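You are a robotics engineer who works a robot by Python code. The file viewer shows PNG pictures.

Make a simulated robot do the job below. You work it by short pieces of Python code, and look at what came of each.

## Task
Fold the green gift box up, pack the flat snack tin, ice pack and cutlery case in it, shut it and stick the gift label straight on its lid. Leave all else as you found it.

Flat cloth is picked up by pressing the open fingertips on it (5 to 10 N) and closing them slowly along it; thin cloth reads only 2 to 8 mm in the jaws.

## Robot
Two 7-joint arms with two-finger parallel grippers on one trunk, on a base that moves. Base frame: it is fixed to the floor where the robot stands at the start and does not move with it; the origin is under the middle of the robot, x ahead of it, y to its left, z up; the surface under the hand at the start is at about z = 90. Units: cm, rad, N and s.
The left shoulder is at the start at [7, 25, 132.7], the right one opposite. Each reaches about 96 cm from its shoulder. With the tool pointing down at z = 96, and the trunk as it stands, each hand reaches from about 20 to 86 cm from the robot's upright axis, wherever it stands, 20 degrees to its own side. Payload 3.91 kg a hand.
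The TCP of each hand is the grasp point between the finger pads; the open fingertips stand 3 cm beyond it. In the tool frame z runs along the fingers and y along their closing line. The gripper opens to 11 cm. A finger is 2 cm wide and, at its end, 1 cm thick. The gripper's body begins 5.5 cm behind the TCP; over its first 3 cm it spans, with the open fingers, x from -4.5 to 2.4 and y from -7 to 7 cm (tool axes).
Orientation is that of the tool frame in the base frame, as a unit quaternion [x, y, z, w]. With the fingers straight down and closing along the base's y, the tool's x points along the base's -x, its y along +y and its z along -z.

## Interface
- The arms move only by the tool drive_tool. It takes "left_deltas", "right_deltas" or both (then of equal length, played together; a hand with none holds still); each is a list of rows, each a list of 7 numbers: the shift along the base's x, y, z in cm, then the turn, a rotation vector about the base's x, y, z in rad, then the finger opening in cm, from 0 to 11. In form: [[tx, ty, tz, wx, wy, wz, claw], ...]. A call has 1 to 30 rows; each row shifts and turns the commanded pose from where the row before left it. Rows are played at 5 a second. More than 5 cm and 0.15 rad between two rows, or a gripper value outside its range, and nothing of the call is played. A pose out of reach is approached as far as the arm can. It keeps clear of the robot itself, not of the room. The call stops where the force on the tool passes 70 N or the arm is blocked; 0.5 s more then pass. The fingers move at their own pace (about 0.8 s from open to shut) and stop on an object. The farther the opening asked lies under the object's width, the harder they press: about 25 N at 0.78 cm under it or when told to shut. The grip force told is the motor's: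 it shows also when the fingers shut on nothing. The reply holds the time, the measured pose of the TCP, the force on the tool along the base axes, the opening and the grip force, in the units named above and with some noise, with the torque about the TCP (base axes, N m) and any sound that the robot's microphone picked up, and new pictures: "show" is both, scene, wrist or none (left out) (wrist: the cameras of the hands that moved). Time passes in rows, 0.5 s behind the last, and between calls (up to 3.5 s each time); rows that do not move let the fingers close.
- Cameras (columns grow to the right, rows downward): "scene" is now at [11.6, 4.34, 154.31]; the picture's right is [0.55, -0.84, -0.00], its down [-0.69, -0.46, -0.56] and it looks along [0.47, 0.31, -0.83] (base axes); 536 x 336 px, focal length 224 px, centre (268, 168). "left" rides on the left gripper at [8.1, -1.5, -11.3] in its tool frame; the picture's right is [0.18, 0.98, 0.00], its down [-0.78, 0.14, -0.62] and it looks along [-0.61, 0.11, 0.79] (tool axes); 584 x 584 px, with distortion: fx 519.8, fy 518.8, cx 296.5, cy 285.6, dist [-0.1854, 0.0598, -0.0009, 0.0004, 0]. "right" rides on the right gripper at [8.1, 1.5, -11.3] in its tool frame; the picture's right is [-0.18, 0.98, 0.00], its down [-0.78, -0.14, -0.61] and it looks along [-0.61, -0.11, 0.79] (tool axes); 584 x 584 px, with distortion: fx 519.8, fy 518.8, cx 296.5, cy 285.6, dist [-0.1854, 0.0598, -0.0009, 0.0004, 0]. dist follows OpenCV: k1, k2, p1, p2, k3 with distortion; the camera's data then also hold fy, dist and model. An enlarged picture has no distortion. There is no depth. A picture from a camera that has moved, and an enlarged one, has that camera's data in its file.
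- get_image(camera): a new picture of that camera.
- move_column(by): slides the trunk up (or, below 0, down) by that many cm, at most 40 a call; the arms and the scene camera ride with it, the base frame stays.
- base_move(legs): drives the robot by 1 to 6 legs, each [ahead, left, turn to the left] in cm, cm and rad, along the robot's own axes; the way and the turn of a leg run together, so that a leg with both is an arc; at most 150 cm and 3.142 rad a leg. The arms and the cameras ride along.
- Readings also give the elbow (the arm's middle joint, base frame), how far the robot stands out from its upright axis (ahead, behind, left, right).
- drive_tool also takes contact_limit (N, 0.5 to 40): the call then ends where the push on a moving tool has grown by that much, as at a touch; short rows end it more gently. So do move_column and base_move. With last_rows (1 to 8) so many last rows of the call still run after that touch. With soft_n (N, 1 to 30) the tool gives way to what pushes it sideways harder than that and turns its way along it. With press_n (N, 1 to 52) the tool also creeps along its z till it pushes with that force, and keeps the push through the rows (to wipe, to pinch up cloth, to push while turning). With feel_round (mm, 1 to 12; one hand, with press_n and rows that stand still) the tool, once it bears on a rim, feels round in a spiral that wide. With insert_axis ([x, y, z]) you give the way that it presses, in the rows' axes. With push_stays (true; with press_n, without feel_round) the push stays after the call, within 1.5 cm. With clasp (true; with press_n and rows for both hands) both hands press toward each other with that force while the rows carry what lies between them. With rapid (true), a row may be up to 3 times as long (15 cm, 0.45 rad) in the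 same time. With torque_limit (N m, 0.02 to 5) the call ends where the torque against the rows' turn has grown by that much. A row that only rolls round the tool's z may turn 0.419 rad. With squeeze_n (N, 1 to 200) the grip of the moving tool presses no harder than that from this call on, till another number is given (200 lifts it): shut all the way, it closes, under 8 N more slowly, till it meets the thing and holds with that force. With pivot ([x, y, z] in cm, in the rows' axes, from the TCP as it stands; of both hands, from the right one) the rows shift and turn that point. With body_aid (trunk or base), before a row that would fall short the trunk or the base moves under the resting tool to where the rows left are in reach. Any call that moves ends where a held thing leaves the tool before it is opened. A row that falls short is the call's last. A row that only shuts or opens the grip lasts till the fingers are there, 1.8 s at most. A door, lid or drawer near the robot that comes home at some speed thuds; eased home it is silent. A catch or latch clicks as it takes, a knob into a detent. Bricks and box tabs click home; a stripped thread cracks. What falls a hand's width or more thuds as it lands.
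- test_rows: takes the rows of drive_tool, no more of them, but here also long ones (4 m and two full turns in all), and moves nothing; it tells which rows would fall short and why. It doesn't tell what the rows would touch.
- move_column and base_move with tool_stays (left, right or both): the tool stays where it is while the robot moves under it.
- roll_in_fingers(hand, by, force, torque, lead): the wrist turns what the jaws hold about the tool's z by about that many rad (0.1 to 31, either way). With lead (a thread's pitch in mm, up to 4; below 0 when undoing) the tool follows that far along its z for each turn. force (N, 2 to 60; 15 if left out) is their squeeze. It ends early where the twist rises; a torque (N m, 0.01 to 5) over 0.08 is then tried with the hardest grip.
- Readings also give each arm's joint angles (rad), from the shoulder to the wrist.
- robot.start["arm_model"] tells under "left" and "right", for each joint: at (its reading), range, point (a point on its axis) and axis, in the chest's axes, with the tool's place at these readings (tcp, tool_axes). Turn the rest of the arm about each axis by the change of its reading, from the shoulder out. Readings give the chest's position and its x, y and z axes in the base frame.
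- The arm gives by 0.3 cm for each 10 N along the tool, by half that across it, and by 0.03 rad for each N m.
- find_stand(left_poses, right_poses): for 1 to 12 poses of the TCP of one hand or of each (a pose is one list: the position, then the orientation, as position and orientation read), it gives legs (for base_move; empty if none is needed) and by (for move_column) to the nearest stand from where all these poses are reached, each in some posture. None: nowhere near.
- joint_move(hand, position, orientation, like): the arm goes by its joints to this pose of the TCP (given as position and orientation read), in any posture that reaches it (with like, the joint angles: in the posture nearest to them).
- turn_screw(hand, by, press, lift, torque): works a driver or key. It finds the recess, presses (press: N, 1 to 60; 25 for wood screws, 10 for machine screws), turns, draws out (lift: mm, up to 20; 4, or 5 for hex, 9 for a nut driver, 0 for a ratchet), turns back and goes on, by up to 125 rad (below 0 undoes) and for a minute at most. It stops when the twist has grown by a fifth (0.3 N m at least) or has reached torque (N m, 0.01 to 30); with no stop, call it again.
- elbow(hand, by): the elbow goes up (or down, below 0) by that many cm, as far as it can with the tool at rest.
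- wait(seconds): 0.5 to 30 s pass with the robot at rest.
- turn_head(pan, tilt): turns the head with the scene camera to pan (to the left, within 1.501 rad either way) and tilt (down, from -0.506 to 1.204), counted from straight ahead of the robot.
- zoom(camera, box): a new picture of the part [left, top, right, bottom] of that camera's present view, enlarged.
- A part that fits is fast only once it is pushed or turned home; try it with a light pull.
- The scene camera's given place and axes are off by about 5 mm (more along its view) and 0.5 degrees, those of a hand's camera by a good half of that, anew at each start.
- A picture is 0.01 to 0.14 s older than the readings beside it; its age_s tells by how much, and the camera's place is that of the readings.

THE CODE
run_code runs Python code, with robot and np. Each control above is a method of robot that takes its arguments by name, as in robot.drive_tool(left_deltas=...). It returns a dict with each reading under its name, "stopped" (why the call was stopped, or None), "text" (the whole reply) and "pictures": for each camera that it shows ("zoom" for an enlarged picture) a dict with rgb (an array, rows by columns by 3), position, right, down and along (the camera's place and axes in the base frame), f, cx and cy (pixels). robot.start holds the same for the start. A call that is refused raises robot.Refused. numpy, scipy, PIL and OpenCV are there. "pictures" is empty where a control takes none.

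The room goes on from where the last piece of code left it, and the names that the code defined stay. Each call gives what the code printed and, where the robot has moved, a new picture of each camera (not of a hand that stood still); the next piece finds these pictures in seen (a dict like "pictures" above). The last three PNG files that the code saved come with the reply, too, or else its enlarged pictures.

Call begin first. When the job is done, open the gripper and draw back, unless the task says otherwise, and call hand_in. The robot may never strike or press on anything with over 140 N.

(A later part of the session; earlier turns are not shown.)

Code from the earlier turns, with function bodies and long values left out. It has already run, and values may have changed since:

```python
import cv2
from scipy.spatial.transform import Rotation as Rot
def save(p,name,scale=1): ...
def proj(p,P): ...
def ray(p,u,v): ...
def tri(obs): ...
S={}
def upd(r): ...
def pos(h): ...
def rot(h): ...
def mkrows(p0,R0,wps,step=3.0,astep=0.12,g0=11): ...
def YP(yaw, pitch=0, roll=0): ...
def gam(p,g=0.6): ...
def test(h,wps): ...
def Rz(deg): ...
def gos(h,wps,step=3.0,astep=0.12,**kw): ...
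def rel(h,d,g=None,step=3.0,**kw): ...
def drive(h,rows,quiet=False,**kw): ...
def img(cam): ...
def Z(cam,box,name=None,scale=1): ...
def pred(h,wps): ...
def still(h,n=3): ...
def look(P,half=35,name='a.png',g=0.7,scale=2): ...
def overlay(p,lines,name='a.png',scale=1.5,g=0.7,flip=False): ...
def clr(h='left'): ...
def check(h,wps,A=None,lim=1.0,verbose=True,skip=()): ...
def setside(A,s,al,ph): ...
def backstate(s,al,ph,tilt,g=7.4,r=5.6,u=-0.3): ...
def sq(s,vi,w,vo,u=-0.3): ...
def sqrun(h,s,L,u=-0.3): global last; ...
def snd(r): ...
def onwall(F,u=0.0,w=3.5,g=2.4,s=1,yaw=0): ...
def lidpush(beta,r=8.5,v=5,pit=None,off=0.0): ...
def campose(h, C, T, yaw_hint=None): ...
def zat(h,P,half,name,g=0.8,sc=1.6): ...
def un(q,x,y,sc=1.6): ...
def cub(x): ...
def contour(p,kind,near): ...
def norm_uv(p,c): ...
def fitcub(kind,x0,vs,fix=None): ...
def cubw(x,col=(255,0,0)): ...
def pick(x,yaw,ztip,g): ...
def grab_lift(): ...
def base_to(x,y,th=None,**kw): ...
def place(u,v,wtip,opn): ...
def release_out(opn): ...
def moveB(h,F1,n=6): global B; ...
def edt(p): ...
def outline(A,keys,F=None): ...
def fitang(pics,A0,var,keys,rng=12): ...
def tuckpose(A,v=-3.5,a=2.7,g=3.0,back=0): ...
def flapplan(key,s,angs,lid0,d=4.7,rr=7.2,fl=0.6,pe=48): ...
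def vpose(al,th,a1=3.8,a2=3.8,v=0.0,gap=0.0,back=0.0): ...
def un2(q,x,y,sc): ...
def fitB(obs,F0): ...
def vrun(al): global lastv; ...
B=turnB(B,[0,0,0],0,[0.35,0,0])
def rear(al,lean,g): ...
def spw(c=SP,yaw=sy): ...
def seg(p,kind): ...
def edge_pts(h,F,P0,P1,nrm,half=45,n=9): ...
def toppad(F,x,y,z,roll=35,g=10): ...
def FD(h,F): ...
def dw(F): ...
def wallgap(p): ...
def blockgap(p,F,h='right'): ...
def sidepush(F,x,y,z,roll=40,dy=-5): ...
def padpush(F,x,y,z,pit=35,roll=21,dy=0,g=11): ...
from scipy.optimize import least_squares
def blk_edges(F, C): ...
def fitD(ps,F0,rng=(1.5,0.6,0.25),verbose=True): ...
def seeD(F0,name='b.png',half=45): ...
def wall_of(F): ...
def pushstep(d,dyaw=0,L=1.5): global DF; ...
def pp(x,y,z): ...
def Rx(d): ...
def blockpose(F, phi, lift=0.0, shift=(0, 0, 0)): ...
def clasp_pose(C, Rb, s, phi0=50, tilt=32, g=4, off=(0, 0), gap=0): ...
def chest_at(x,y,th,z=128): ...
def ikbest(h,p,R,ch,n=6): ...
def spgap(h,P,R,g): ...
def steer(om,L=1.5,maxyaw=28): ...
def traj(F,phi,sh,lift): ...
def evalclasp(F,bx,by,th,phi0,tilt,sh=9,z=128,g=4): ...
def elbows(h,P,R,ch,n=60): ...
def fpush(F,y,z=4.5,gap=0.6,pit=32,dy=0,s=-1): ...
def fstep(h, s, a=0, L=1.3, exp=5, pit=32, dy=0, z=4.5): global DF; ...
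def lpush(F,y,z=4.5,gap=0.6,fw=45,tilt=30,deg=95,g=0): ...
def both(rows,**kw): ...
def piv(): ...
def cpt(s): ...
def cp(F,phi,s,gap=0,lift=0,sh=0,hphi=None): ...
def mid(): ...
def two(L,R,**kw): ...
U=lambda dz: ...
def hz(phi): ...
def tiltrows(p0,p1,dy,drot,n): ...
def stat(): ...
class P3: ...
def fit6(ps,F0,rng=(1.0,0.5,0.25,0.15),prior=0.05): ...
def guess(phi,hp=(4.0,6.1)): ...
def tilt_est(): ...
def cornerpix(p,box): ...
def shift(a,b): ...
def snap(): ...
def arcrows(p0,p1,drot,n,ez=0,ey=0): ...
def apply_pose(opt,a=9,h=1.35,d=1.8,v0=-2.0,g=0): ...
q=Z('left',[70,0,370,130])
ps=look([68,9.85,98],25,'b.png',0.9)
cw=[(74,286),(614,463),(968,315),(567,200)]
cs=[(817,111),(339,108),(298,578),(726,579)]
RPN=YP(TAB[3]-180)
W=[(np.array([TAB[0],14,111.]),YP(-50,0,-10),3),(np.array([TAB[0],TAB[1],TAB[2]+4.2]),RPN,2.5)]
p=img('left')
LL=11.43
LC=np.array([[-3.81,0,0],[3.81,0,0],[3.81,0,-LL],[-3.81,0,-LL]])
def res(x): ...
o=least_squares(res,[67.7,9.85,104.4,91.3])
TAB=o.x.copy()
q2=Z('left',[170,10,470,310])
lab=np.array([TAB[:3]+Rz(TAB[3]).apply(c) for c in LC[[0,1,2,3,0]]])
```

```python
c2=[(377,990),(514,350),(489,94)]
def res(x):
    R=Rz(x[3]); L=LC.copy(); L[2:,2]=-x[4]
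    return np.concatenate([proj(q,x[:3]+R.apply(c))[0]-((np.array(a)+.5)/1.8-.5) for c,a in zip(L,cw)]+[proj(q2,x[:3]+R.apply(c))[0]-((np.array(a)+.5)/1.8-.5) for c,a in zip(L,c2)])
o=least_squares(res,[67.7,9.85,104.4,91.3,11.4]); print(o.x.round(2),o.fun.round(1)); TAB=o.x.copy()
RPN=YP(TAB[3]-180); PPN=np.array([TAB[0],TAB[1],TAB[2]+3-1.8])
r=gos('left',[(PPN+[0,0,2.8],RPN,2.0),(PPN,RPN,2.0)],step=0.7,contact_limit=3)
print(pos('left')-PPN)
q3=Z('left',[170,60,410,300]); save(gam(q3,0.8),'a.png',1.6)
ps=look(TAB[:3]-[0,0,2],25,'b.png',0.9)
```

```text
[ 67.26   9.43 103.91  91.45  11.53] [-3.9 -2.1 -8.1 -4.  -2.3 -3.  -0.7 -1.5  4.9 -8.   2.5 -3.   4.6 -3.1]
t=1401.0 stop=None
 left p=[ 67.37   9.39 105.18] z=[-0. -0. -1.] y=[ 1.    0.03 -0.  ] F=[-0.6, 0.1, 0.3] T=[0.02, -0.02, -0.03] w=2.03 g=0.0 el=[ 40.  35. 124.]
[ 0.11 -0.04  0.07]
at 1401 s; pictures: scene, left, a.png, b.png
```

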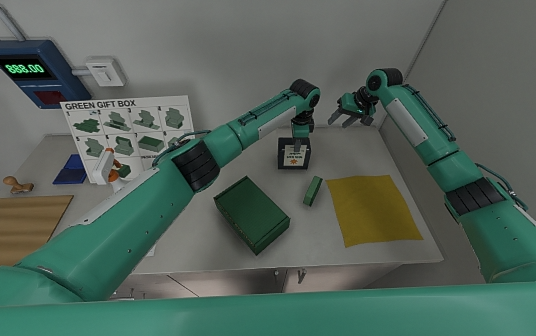

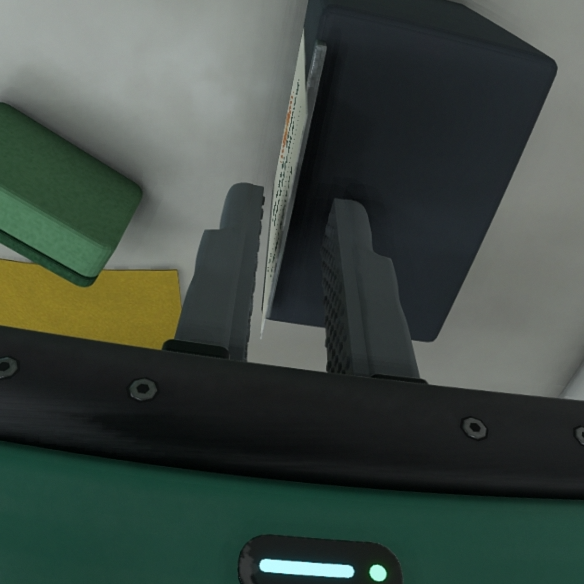

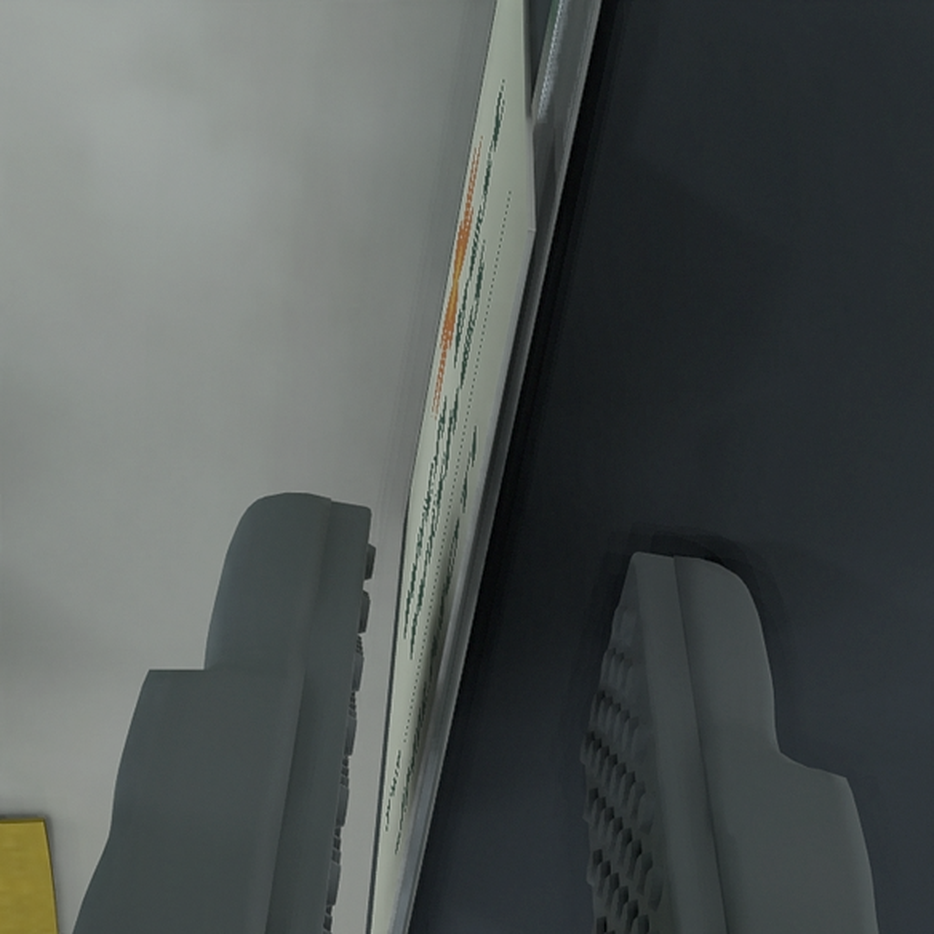

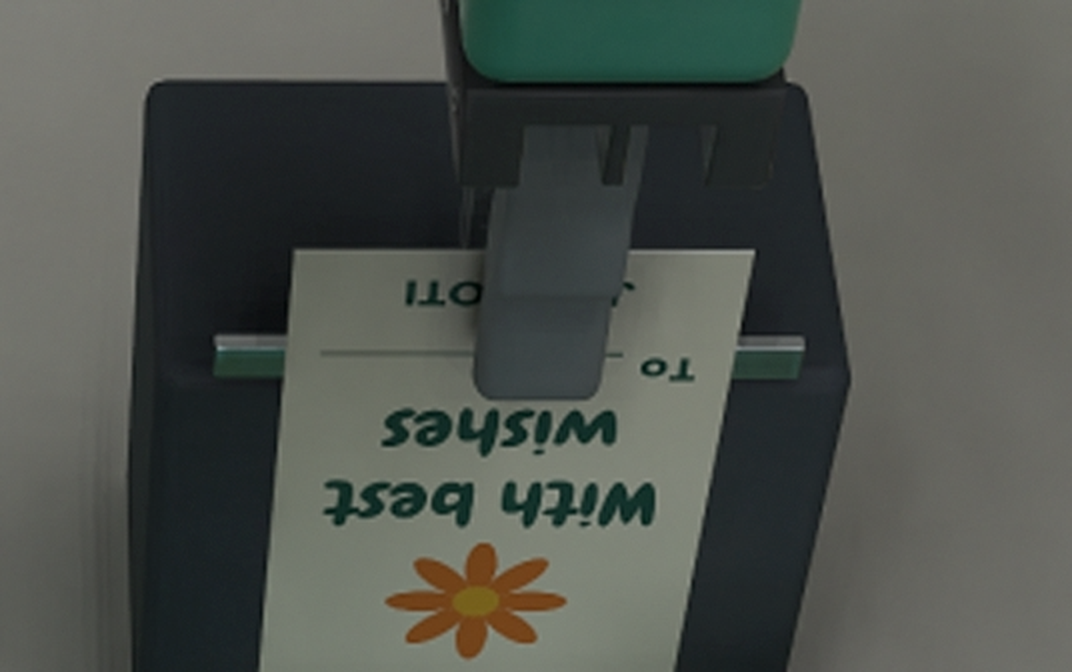

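```python
def tool_on(p,x,y,sc,zt,h='left'):
    d=rot(h).inv().apply(ray(p,(x+.5)/sc-.5,(y+.5)/sc-.5)); c=rot(h).inv().apply(np.array(p['position'])-pos(h)); return (c+d*(zt-c[2])/d[2]).round(2)
print('pads',tool_on(q3,370,505,1.6,3),tool_on(q3,635,552,1.6,3))
for zt in (0.9,1.1,1.3): print('label top',zt,tool_on(q3,533,232,1.6,zt),tool_on(q3,383,920,1.6,zt))
pl=img('left'); print(tool_on(pl,261,338,1,1.1))
```

```text
pads [ 0.86 -0.81  3.  ] [0.83 1.37 3.  ]
label top 0.9 [ 3.99 -0.11  0.9 ] [-1.67 -0.23  0.9 ]
label top 1.1 [ 3.92 -0.09  1.1 ] [-1.83 -0.22  1.1 ]
label top 1.3 [ 3.85 -0.08  1.3 ] [-2.  -0.2  1.3]
[-3.6  -0.15  1.1 ]
at 1401 s; pictures: none, as the robot has not moved
```

```python
r=rel('left',[-0.42,0.3,0],g=2.0,step=0.3,quiet=True); r=drive('left',[[0,0,0,0,0,0,0.7]]*2,quiet=True)
q3=Z('left',[170,60,410,300]); save(gam(q3,0.8),'a.png',1.6)
r=drive('left',[[0,0,0,0,0,0,0.35],[0,0,0,0,0,0,0]]+[[0,0,0,0,0,0,0]]*3)
q3=Z('left',[170,60,410,300]); save(gam(q3,0.8),'b.png',1.6)
ps=look(TAB[:3]-[0,0,4],28,'c.png',0.9)
```

```text
t=1404.7 stop=None
 left p=[ 67.03   9.71 105.18] z=[ 0.  0. -1.] y=[1.   0.03 0.  ] F=[0.2, -0.4, 0.1] T=[-0.01, -0.02, -0.02] w=0.00 g=23.4 el=[ 40.  36. 124.]
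at 1405 s; pictures: scene, left, a.png, b.png, c.png
```

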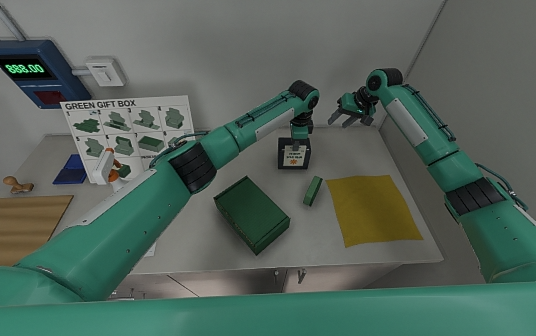

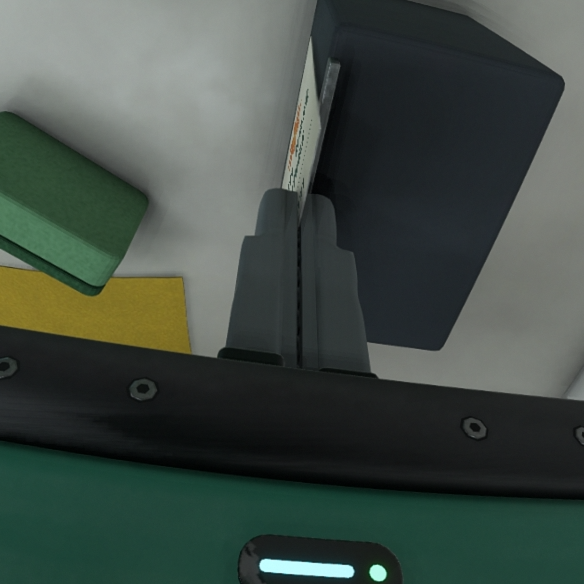

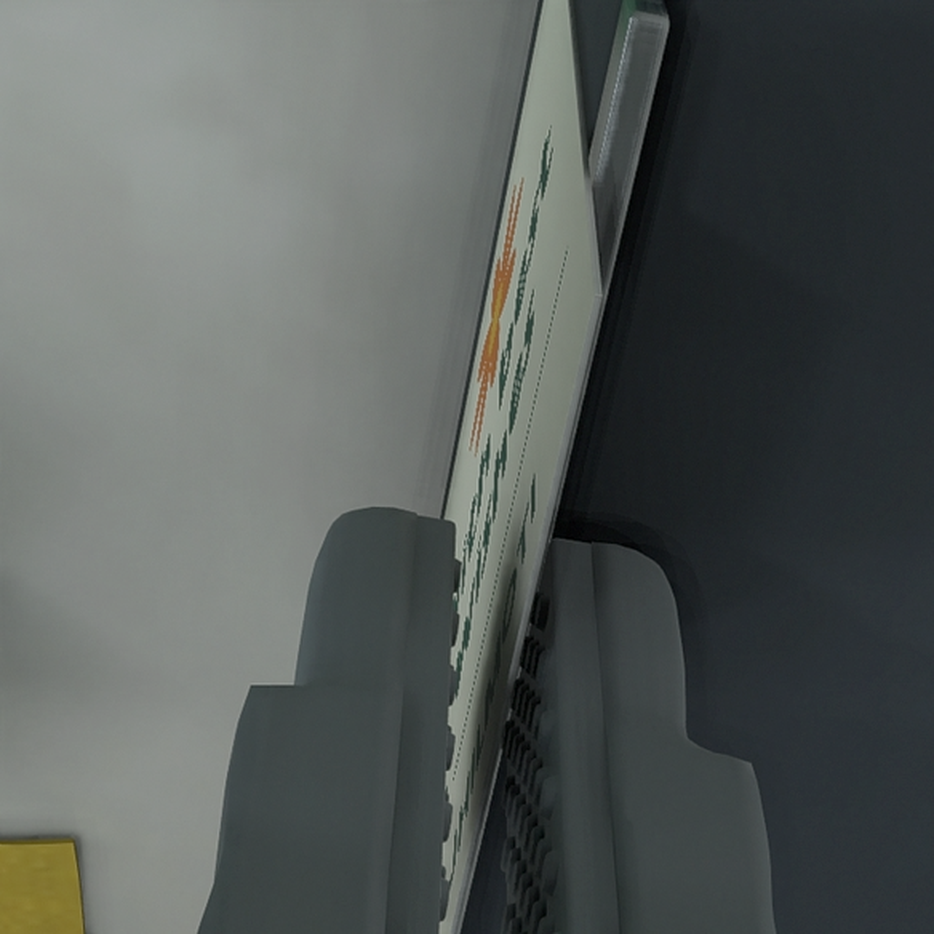

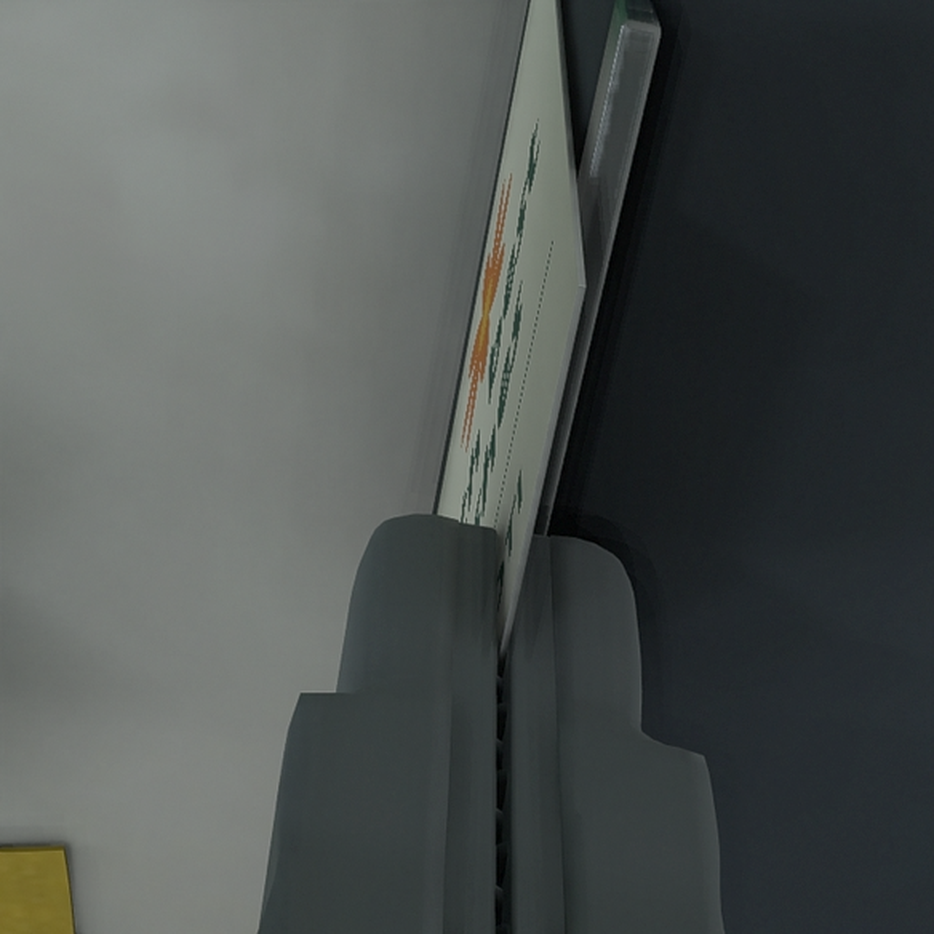

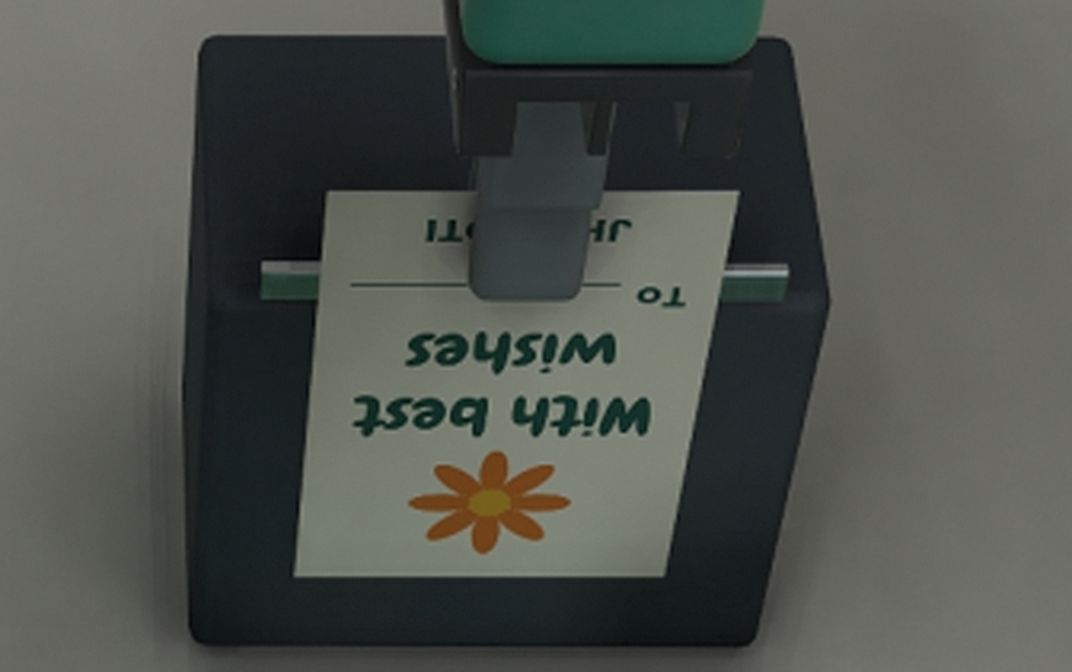

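```python
for i in range(3):
    r=rel('left',[-0.06,0,0.35],g=0,step=0.12,contact_limit=6)
    if r['bad'] or np.linalg.norm(S['left_wrist_force'])>5: break
q3=Z('left',[170,20,430,280]); save(gam(q3,0.8),'b.png',1.6)
ps=look(TAB[:3]-[0,0,4],28,'c.png',0.9)
```

```text
t=1405.7 stop=None
 left p=[ 66.87   9.75 105.47] z=[ 0.  0. -1.] y=[1.   0.03 0.  ] F=[-0.9, 0.3, 0.2] T=[0.06, -0.02, -0.01] w=0.00 g=23.6 el=[ 40.  36. 124.]
t=1406.8 stop=None
 left p=[ 66.89   9.61 105.78] z=[ 0.  0. -1.] y=[1.   0.03 0.  ] F=[-0.2, -0.6, 0.3] T=[-0.01, 0.02, 0.02] w=0.00 g=23.8 el=[ 41.  36. 124.]
t=1407.8 stop=None
 left p=[ 66.79   9.83 106.29] z=[ 0.  0. -1.] y=[1.   0.03 0.  ] F=[-0.1, 0.4, -0.1] T=[-0.02, 0.03, 0.02] w=0.00 g=23.5 el=[ 40.  36. 124.]
at 1408 s; pictures: scene, left, b.png, c.png
```

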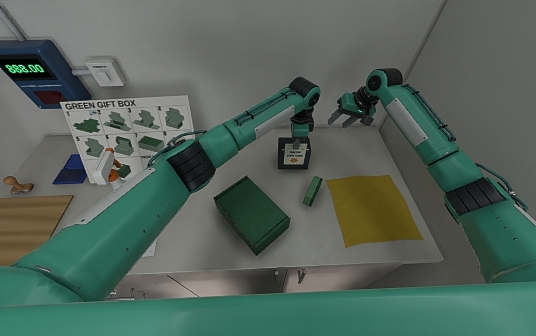

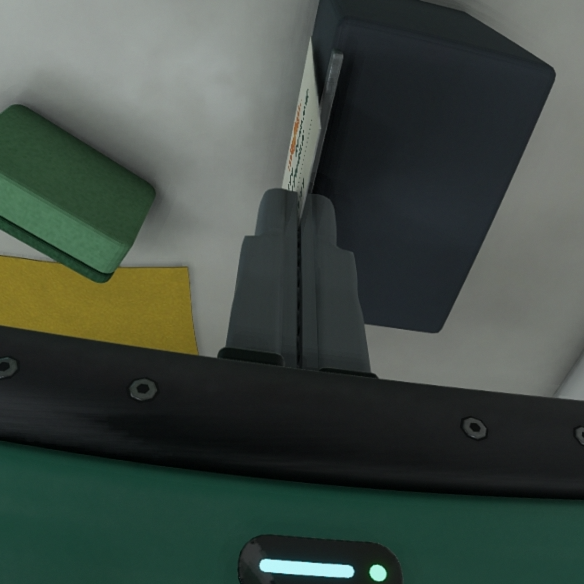

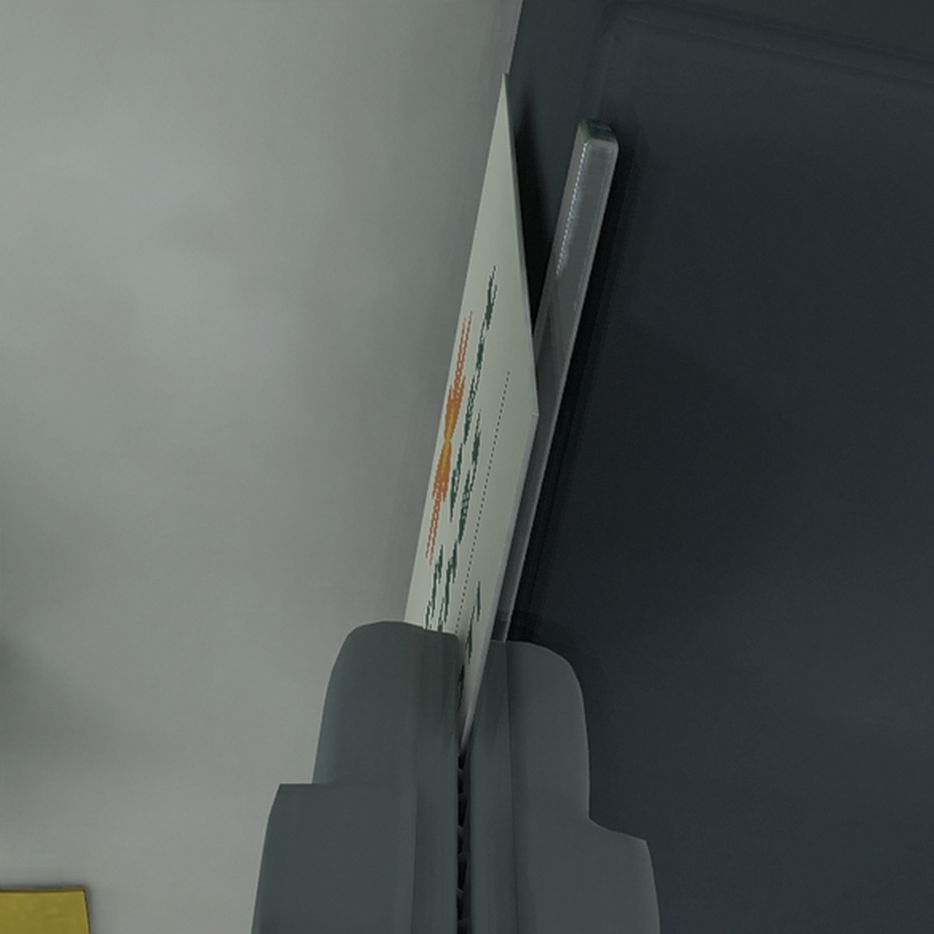

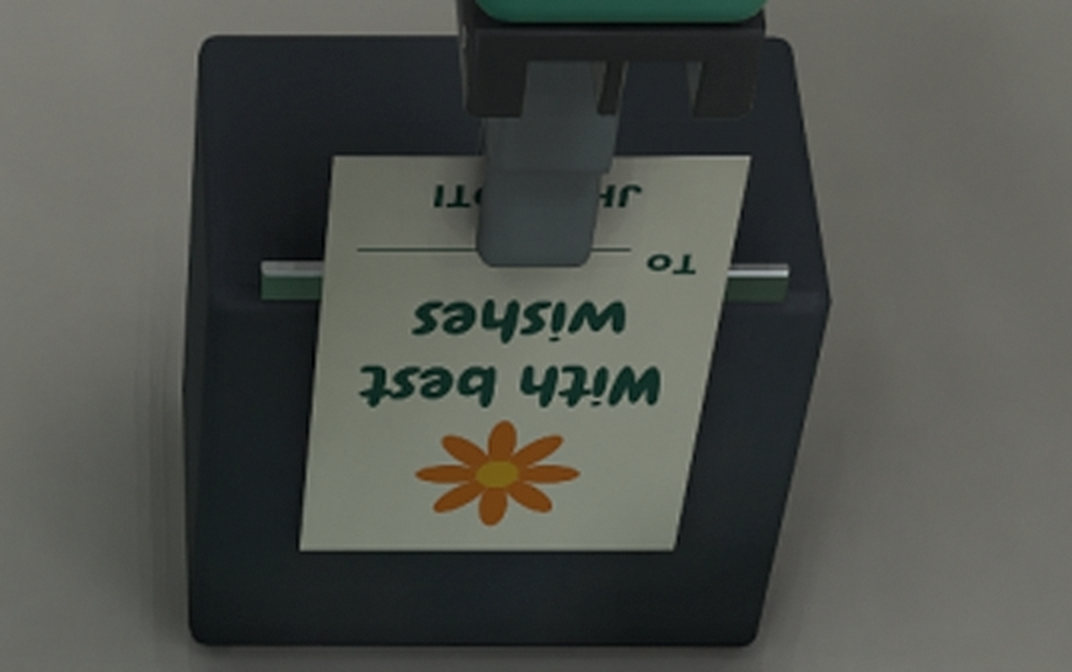

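```python
r=gos('left',[(pos('left')+[-1.0,0,2],rot('left'),0),(np.array([62,11,116.]),rot('left'),0)],step=1.5)
base_to(-13,24,0.066); print(pos('left'),pos('right'),S['left_elbow'],S['right_elbow'],clr())
p=img('scene'); save(gam(p,0.8),'a.png',2)
```

```text
t=1410.3 stop=None
 left p=[ 62.08  11.14 116.02] z=[ 0.  0. -1.] y=[1.   0.03 0.  ] F=[-0.2, 0.1, 0.5] T=[0.0, 0.0, -0.02] w=0.00 g=23.6 el=[ 42.  42. 127.]
base None [-12.84, 23.96, 0.071]
[ 50.73  17.94 115.94] [ 62.66   0.85 109.97] [30.26, 48.36, 126.65] [24.73, -19.57, 118.72] (22.7, 45.1)
at 1412 s; pictures: scene, right, left, a.png
```

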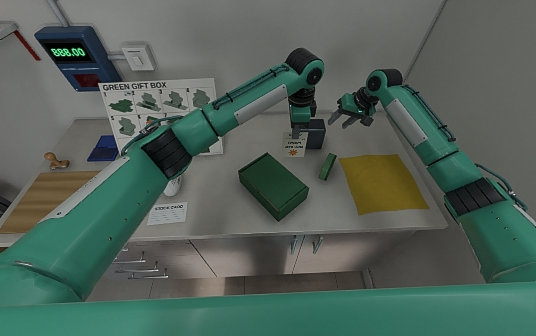

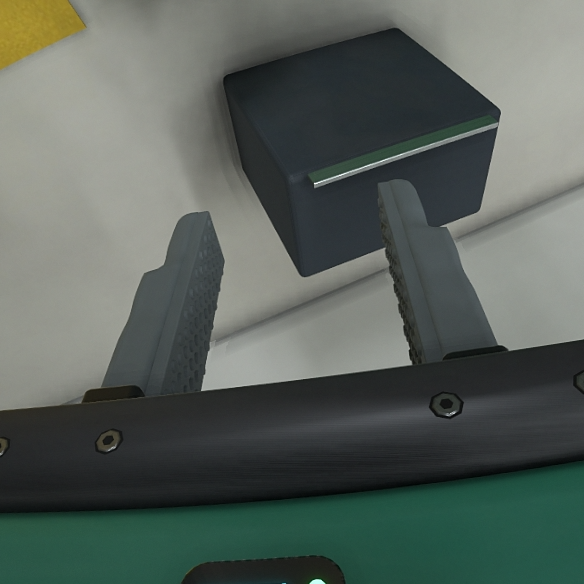

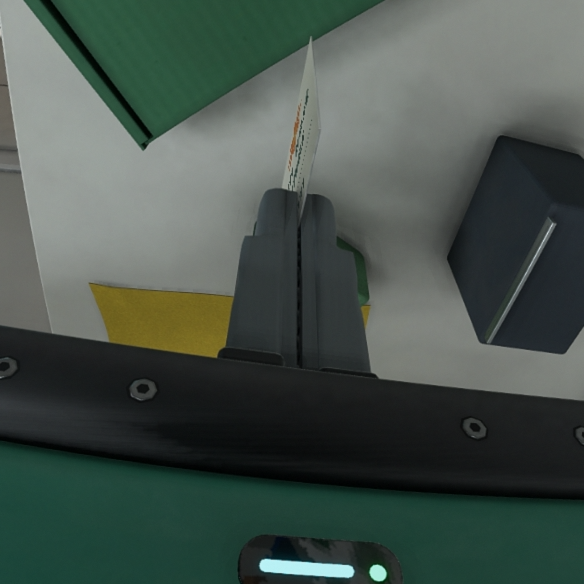

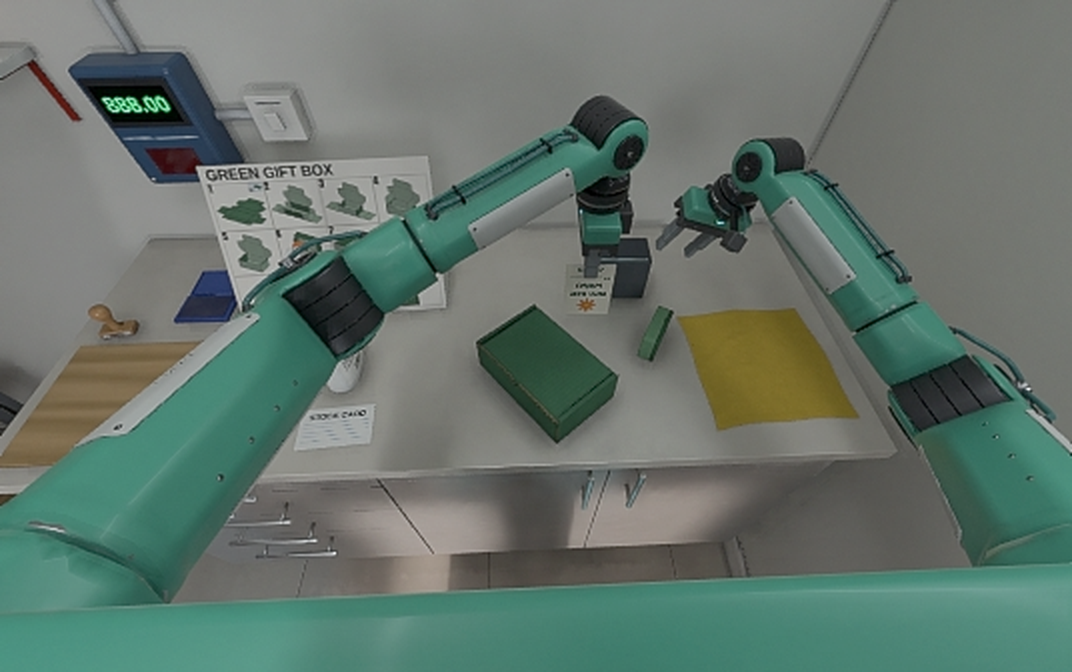

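```python
ap=apply_pose(1); print((ap[1]*YP(42.8,0,-81).inv()).magnitude())
W=[(np.array([47,22,116.]),YP(-45,5),0),(np.array([44,24,116.]),YP(0,5,-15),0),(np.array([41,26,114.]),YP(42.8,0,-40),0),(ap[0]+[0,0,9]+B.d([-0.6,0,0]),ap[1],0)]
check('left',W); pred('left',W); test('left',W)
r=gos('left',W[:2],step=2,astep=0.09); print(clr())
if not r['bad']: r=gos('left',W[2:],step=2,astep=0.09); print(clr(),S['left_joint angles'])
p=look(B.w([0,0,12]),50,'a.png')
p=Z('scene',[150,110,235,165]); save(gam(p,0.9),'b.png',2)
```

```text
0.0003623186300535382
check left ikerr 0.0 elbow y 49 bottle 19 {}
 pred left err 0.00 q [ 1.09  0.07 -1.02  1.48  0.97 -1.89  0.29] elbow [ 28.  53. 121.] wrist [ 46.  23. 135.] bottle 22.8
 pred left err 0.00 q [ 0.88  0.11 -0.8   1.69  0.89 -1.9   1.01] elbow [ 24.  54. 115.] wrist [ 42.  29. 134.] bottle 24.7
 pred left err 0.00 q [ 0.51  0.16 -0.63  2.03  0.55 -1.6   1.58] elbow [ 13.  56. 105.] wrist [ 33.  35. 129.] bottle 30.6
 pred left err 0.00 q [ 0.11  0.34 -0.57  2.    0.8  -0.51  1.16] elbow [ -3.  62. 102.] wrist [ 27.  42. 111.] bottle 29.9
every row is in reach
t=1416.4 stop=None
 left p=[ 43.89  24.01 115.92] z=[ 0.08 -0.25 -0.96] y=[ 0.02  0.97 -0.25] F=[-0.6, 0.1, 0.1] T=[-0.01, 0.01, -0.04] w=0.00 g=23.7 el=[ 26.  59. 120.]
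(17.9, 37.8)
t=1420.7 stop=None
 left p=[ 39.84  28.17 108.3 ] z=[ 0.67 -0.72 -0.16] y=[-0.1   0.12 -0.99] F=[0.1, 0.1, 0.1] T=[0.01, -0.01, 0.0] w=0.00 g=23.8 el=[  1.  68. 104.]
(27.0, 27.1) [0.25, 0.497, -0.778, 2.012, 0.527, -0.387, 1.581]
at 1421 s; pictures: scene, left, a.png, b.png
```

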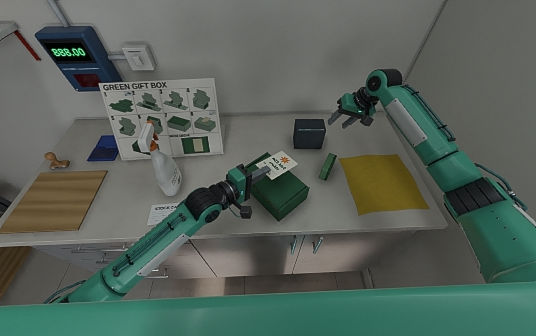

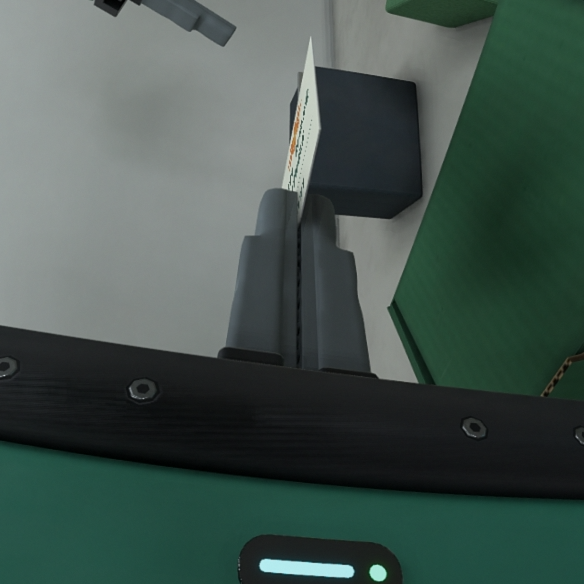

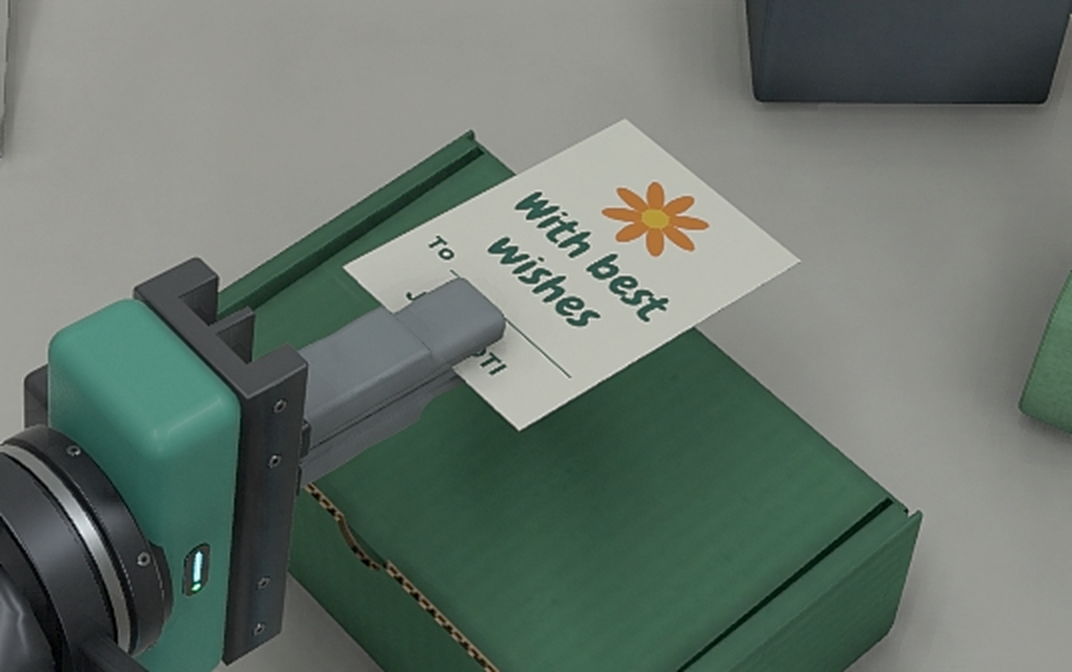

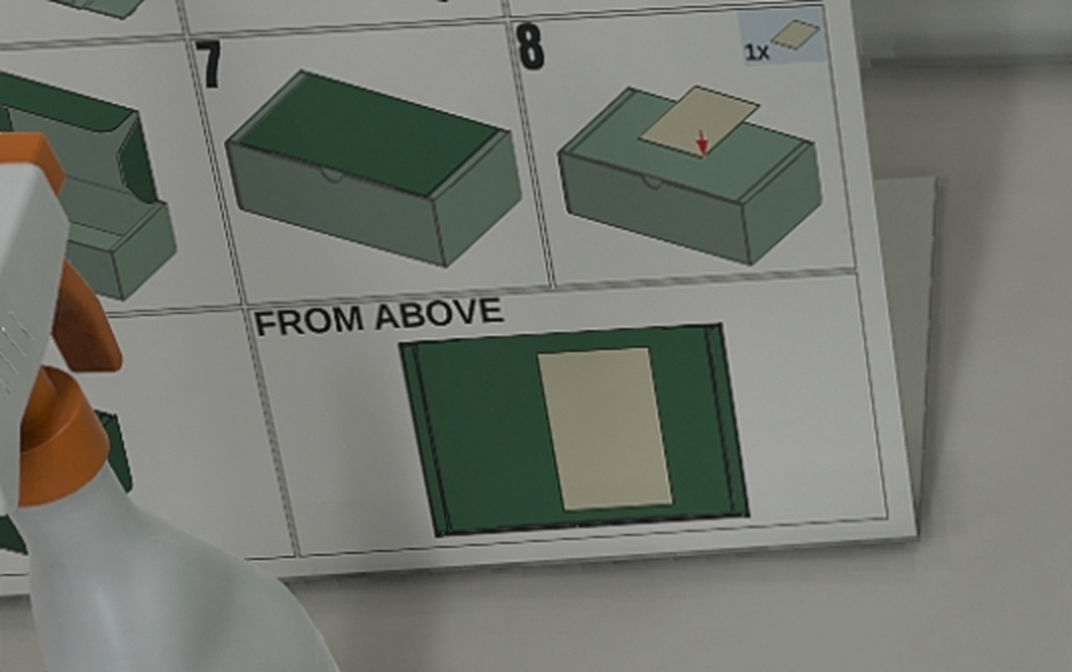

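```python
Hm=cv2.getPerspectiveTransform(np.float32([(399,343),(722,323),(749,517),(436,537)]),np.float32([(7,10.9),(7,-10.9),(-7,-10.9),(-7,10.9)]))
Lc=cv2.perspectiveTransform(np.float32([[(537,354),(649,347),(673,503),(565,511)]]),Hm)[0]; print(Lc.round(2),Lc.mean(0).round(2))
ap=apply_pose(1,a=8,h=1.35); 
r=gos('left',[(ap[0]+[0,0,3]+B.d([-0.45,0,0]),ap[1],0)],step=1.5)
T=B.w([0,-1,7.5]); 
for C in (B.w([6,-6,33]),B.w([8,-10,32]),B.w([2,-12,32])):
    w=campose('right',C,T); print(w[0].round(1),B.l(w[0]).round(1)); check('right',[w]); pred('right',[w])
```

```text
[[ 5.64  1.82]
 [ 5.65 -5.76]
 [-5.61 -5.79]
 [-5.7   1.73]] [-0.01 -2.  ]
t=1422.4 stop=None
 left p=[ 39.62  28.02 102.28] z=[ 0.67 -0.72 -0.14] y=[-0.1   0.1  -0.99] F=[0.5, 0.4, -1.1] T=[0.0, 0.0, 0.02] w=0.00 g=24.6 el=[  0.  68. 104.]
[ 46.5  23.3 111.1] [ 1.4 -0.2 21.1]
check right ikerr 0.0 elbow y -18 bottle 39 {}
 pred right err 0.00 q [ 1.11  0.3  -1.17  1.57  1.08 -1.88 -0.44] elbow [ 32.  -8. 122.] wrist [ 46.  25. 130.] bottle 40.4
[ 46.2  20.6 111.4] [ 3.1 -2.3 21.4]
check right ikerr 0.0 elbow y -18 bottle 42 {}
 pred right err 0.00 q [ 1.03  0.41 -1.06  1.67  1.11 -1.79 -0.33] elbow [ 29. -13. 120.] wrist [ 46.  19. 130.] bottle 45.9
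[ 44.7  20.9 111.1] [ 1.9 -3.2 21.1]
check right ikerr 0.0 elbow y -18 bottle 42 {}
 pred right err 0.00 q [ 0.99  0.38 -1.03  1.72  1.04 -1.85  0.24] elbow [ 29. -12. 119.] wrist [ 44.  20. 130.] bottle 45.0
at 1422 s; pictures: scene, left
```

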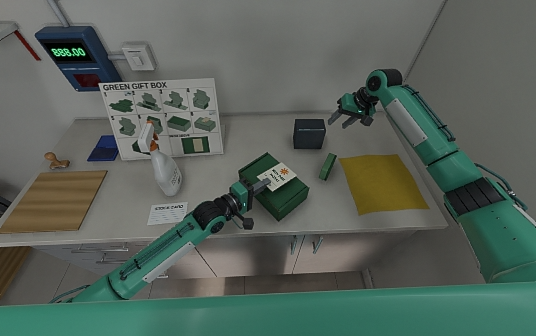

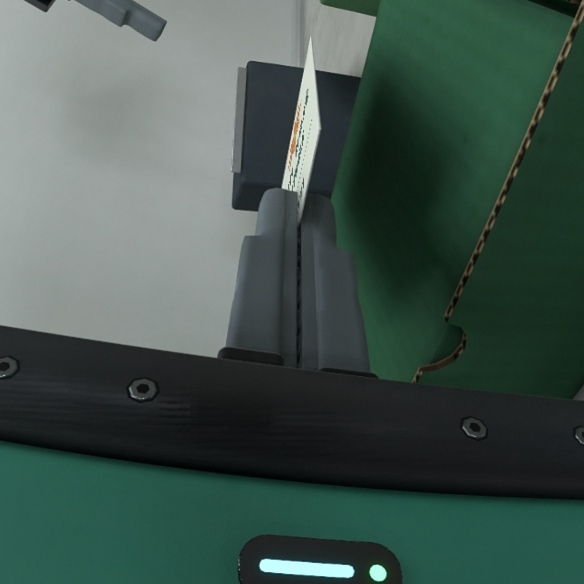

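```python
w=campose('right',B.w([7,-9,33]),B.w([0,-1.5,7.5]))
W=[(np.array([58,6,116.]),YP(30,5,10),10),w]; check('right',W)
r=gos('right',W,step=3)
pr=img('right'); save(gam(pr,0.8),'a.png',1.8)
```

```text
check right ikerr 0.0 elbow y -18 bottle 42 {}
t=1426.3 stop=None
 right p=[ 45.8   21.39 111.85] z=[-0.    0.01 -1.  ] y=[-1.    0.07  0.  ] F=[-0.4, -0.2, -0.6] T=[0.0, 0.0, 0.02] w=9.97 g=0.1 el=[ 31. -12. 124.]
at 1426 s; pictures: scene, right, a.png
```

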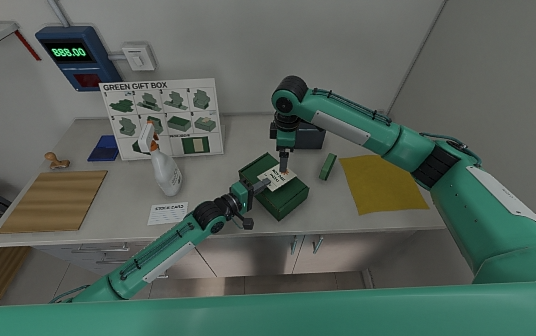

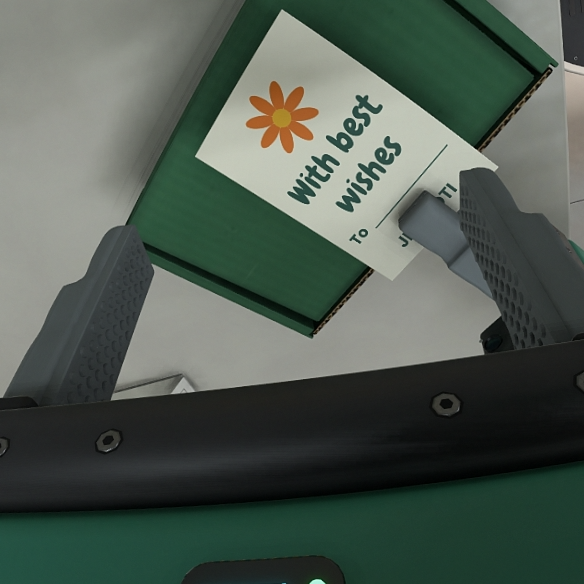

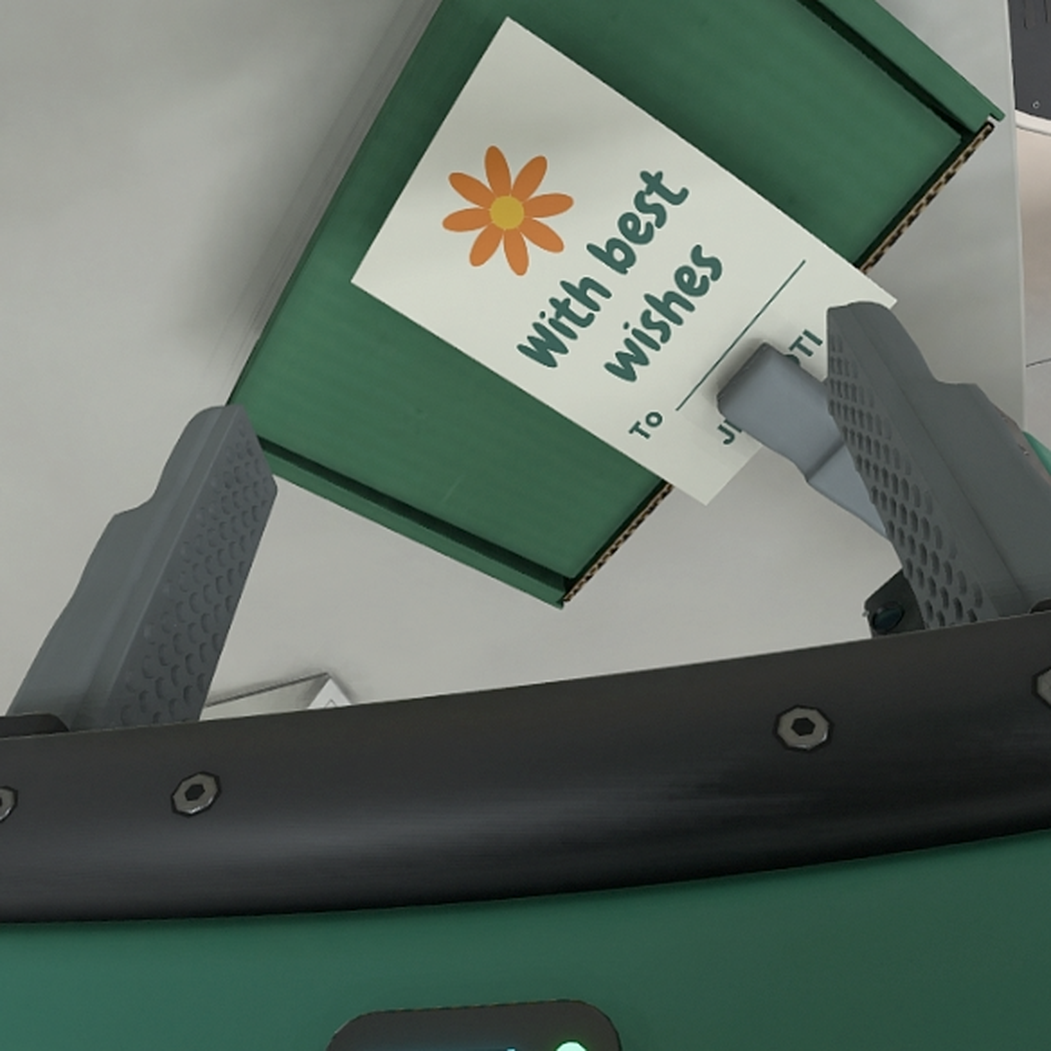

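```python
def rect(p,F,z=7.35,k=40,U=10,V=13,g=0.7,slope=0.0):
    uu,vv=np.meshgrid(np.linspace(U,-U,2*U*k+1),np.linspace(V,-V,2*V*k+1),indexing='ij')
    P=F.o+F.R.apply(np.c_[uu.ravel(),vv.ravel(),z+slope*uu.ravel()]); uv=proj(p,P).reshape(uu.shape+(2,)).astype(np.float32)
    im=cv2.remap(gam(p,g),uv[...,0],uv[...,1],cv2.INTER_CUBIC)
    px=lambda u,v:(int(round((V-v)*k)),int(round((U-u)*k)))
    cv2.rectangle(im,px(7,10.9),px(-7,-10.9),(255,0,0),1); cv2.rectangle(im,px(5.7,1.8),px(-5.7,-5.8),(0,120,255),1)
    return im
def on_tool_plane(p,u,v,h='left'):
    n=rot(h).apply([0,1,0]); C=np.array(p['position']); d=ray(p,u,v); return C+d*((pos(h)-C)@n)/(d@n)
save(rect(pr,B,slope=0.025),'a.png')
ps=look(B.w([0,0,8]),45,None); save(rect(ps,B,slope=0.025),'b.png')
for x,y in((508,17),(351,283),(706,505),(897,301)):
    P=on_tool_plane(pr,(x+.5)/1.8-.5,(y+.5)/1.8-.5); print(B.l(P).round(2),rot('left').inv().apply(P-pos('left')).round(2))
```

```text
[ 5.47 -5.52 10.53] [ 3.54 -0.   12.35]
[ 5.44  2.17 10.5 ] [-4.15  0.   12.34]
[-5.89  2.04 12.1 ] [-4.05  0.    0.91]
[-5.87 -5.56 12.13] [ 3.55 -0.    0.9 ]
at 1426 s; pictures: a.png, b.png
```

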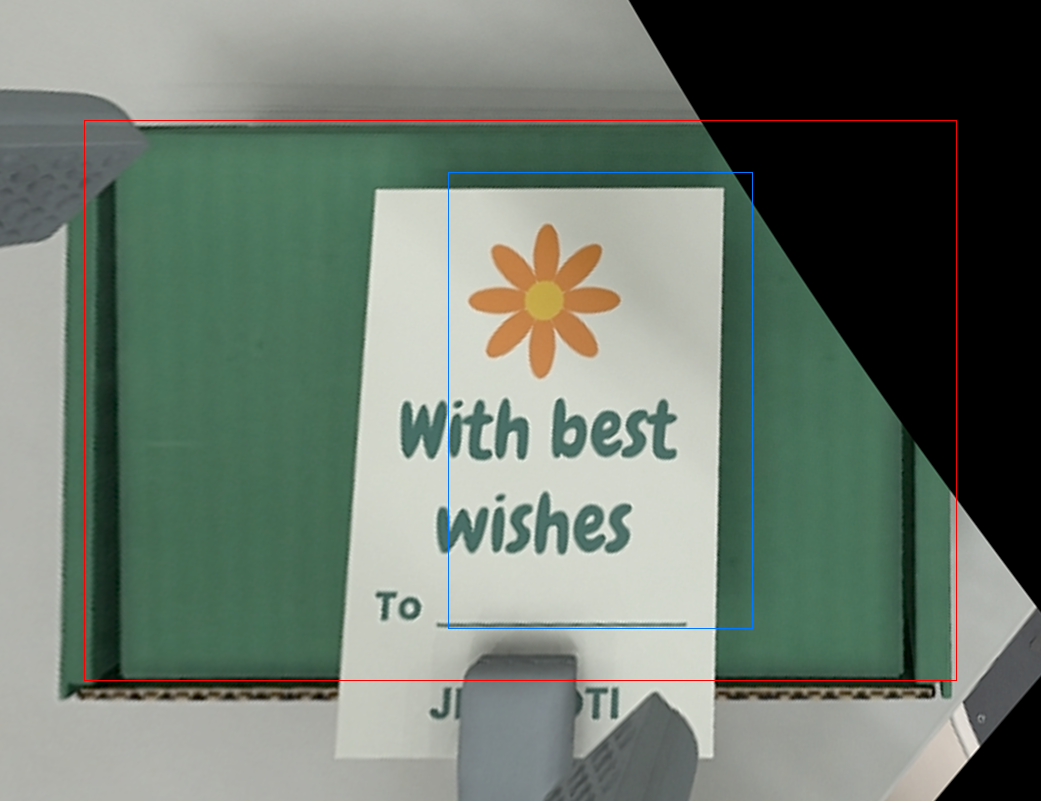

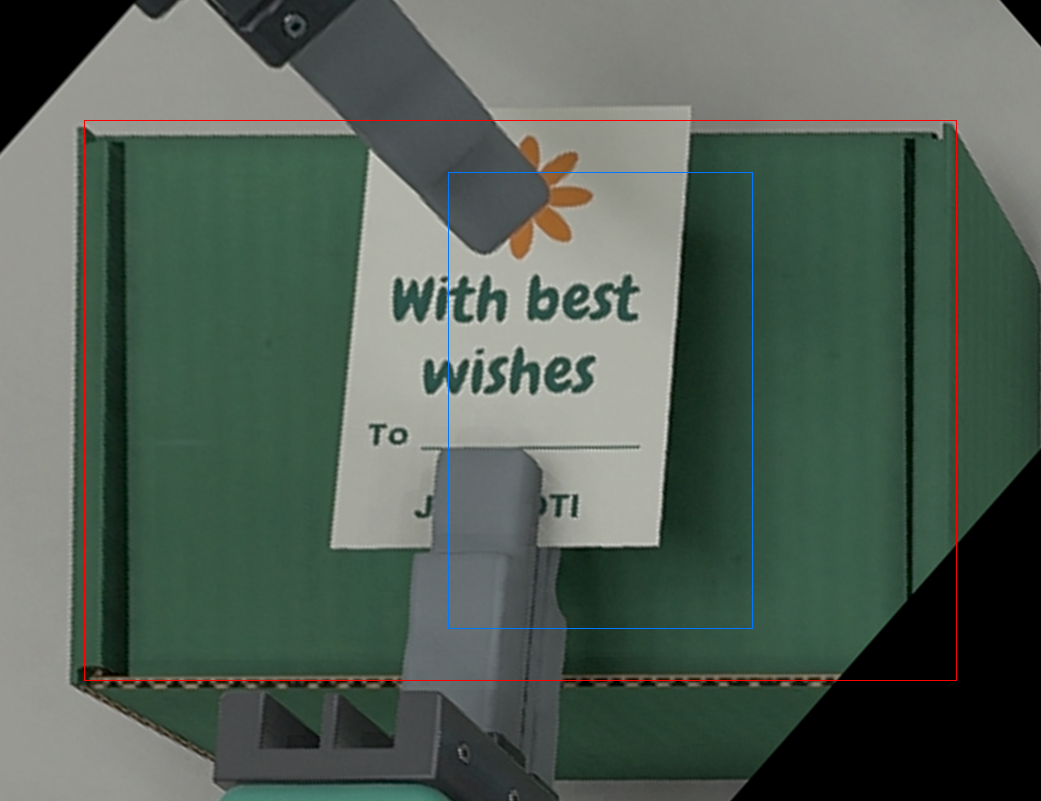

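```python
RR=YP(B.deg+90)
def rp(u,v,z,R=None,g=0): R=R or RR; return (B.w([u,v,z])-R.apply([0,0,3]),R,g)
W=[rp(4.4,-1.75,17),rp(4.4,-1.75,13)]; check('right',W); r=gos('right',W,step=2.5,quiet=True)
rows=mkrows(np.zeros(3),Rot.identity(),[(B.d([0.15,0,-2.4]),Rz(-0.25),0)],0.4)+still('left',2)
r=drive('left',rows,contact_limit=2)
def labcorners(): return np.array([B.l(pos('left')+rot('left').apply(c)) for c in ([3.55,0,12.35],[-4.1,0,12.35],[-4.1,0,0.9],[3.55,0,0.9])]).round(2)
print(labcorners())
pl=Z('left',[240,0,420,180]); save(gam(pl,0.7),'a.png',1.6)
pr=img('right'); save(rect(pr,B,slope=0.025),'b.png')
```

```text
check right ikerr 0.0 elbow y -11 bottle 42 {}
t=1431.5 stop=None
 left p=[39.74 27.83 99.73] z=[ 0.67 -0.72 -0.14] y=[-0.1   0.1  -0.99] F=[0.0, 0.0, -0.5] T=[0.0, 0.0, -0.02] w=0.00 g=23.9 el=[  0.  68. 104.]
[[ 5.71 -5.62  8.02]
 [ 5.69  2.03  7.99]
 [-5.65  2.    9.59]
 [-5.63 -5.65  9.62]]
at 1431 s; pictures: scene, right, left, a.png, b.png
```

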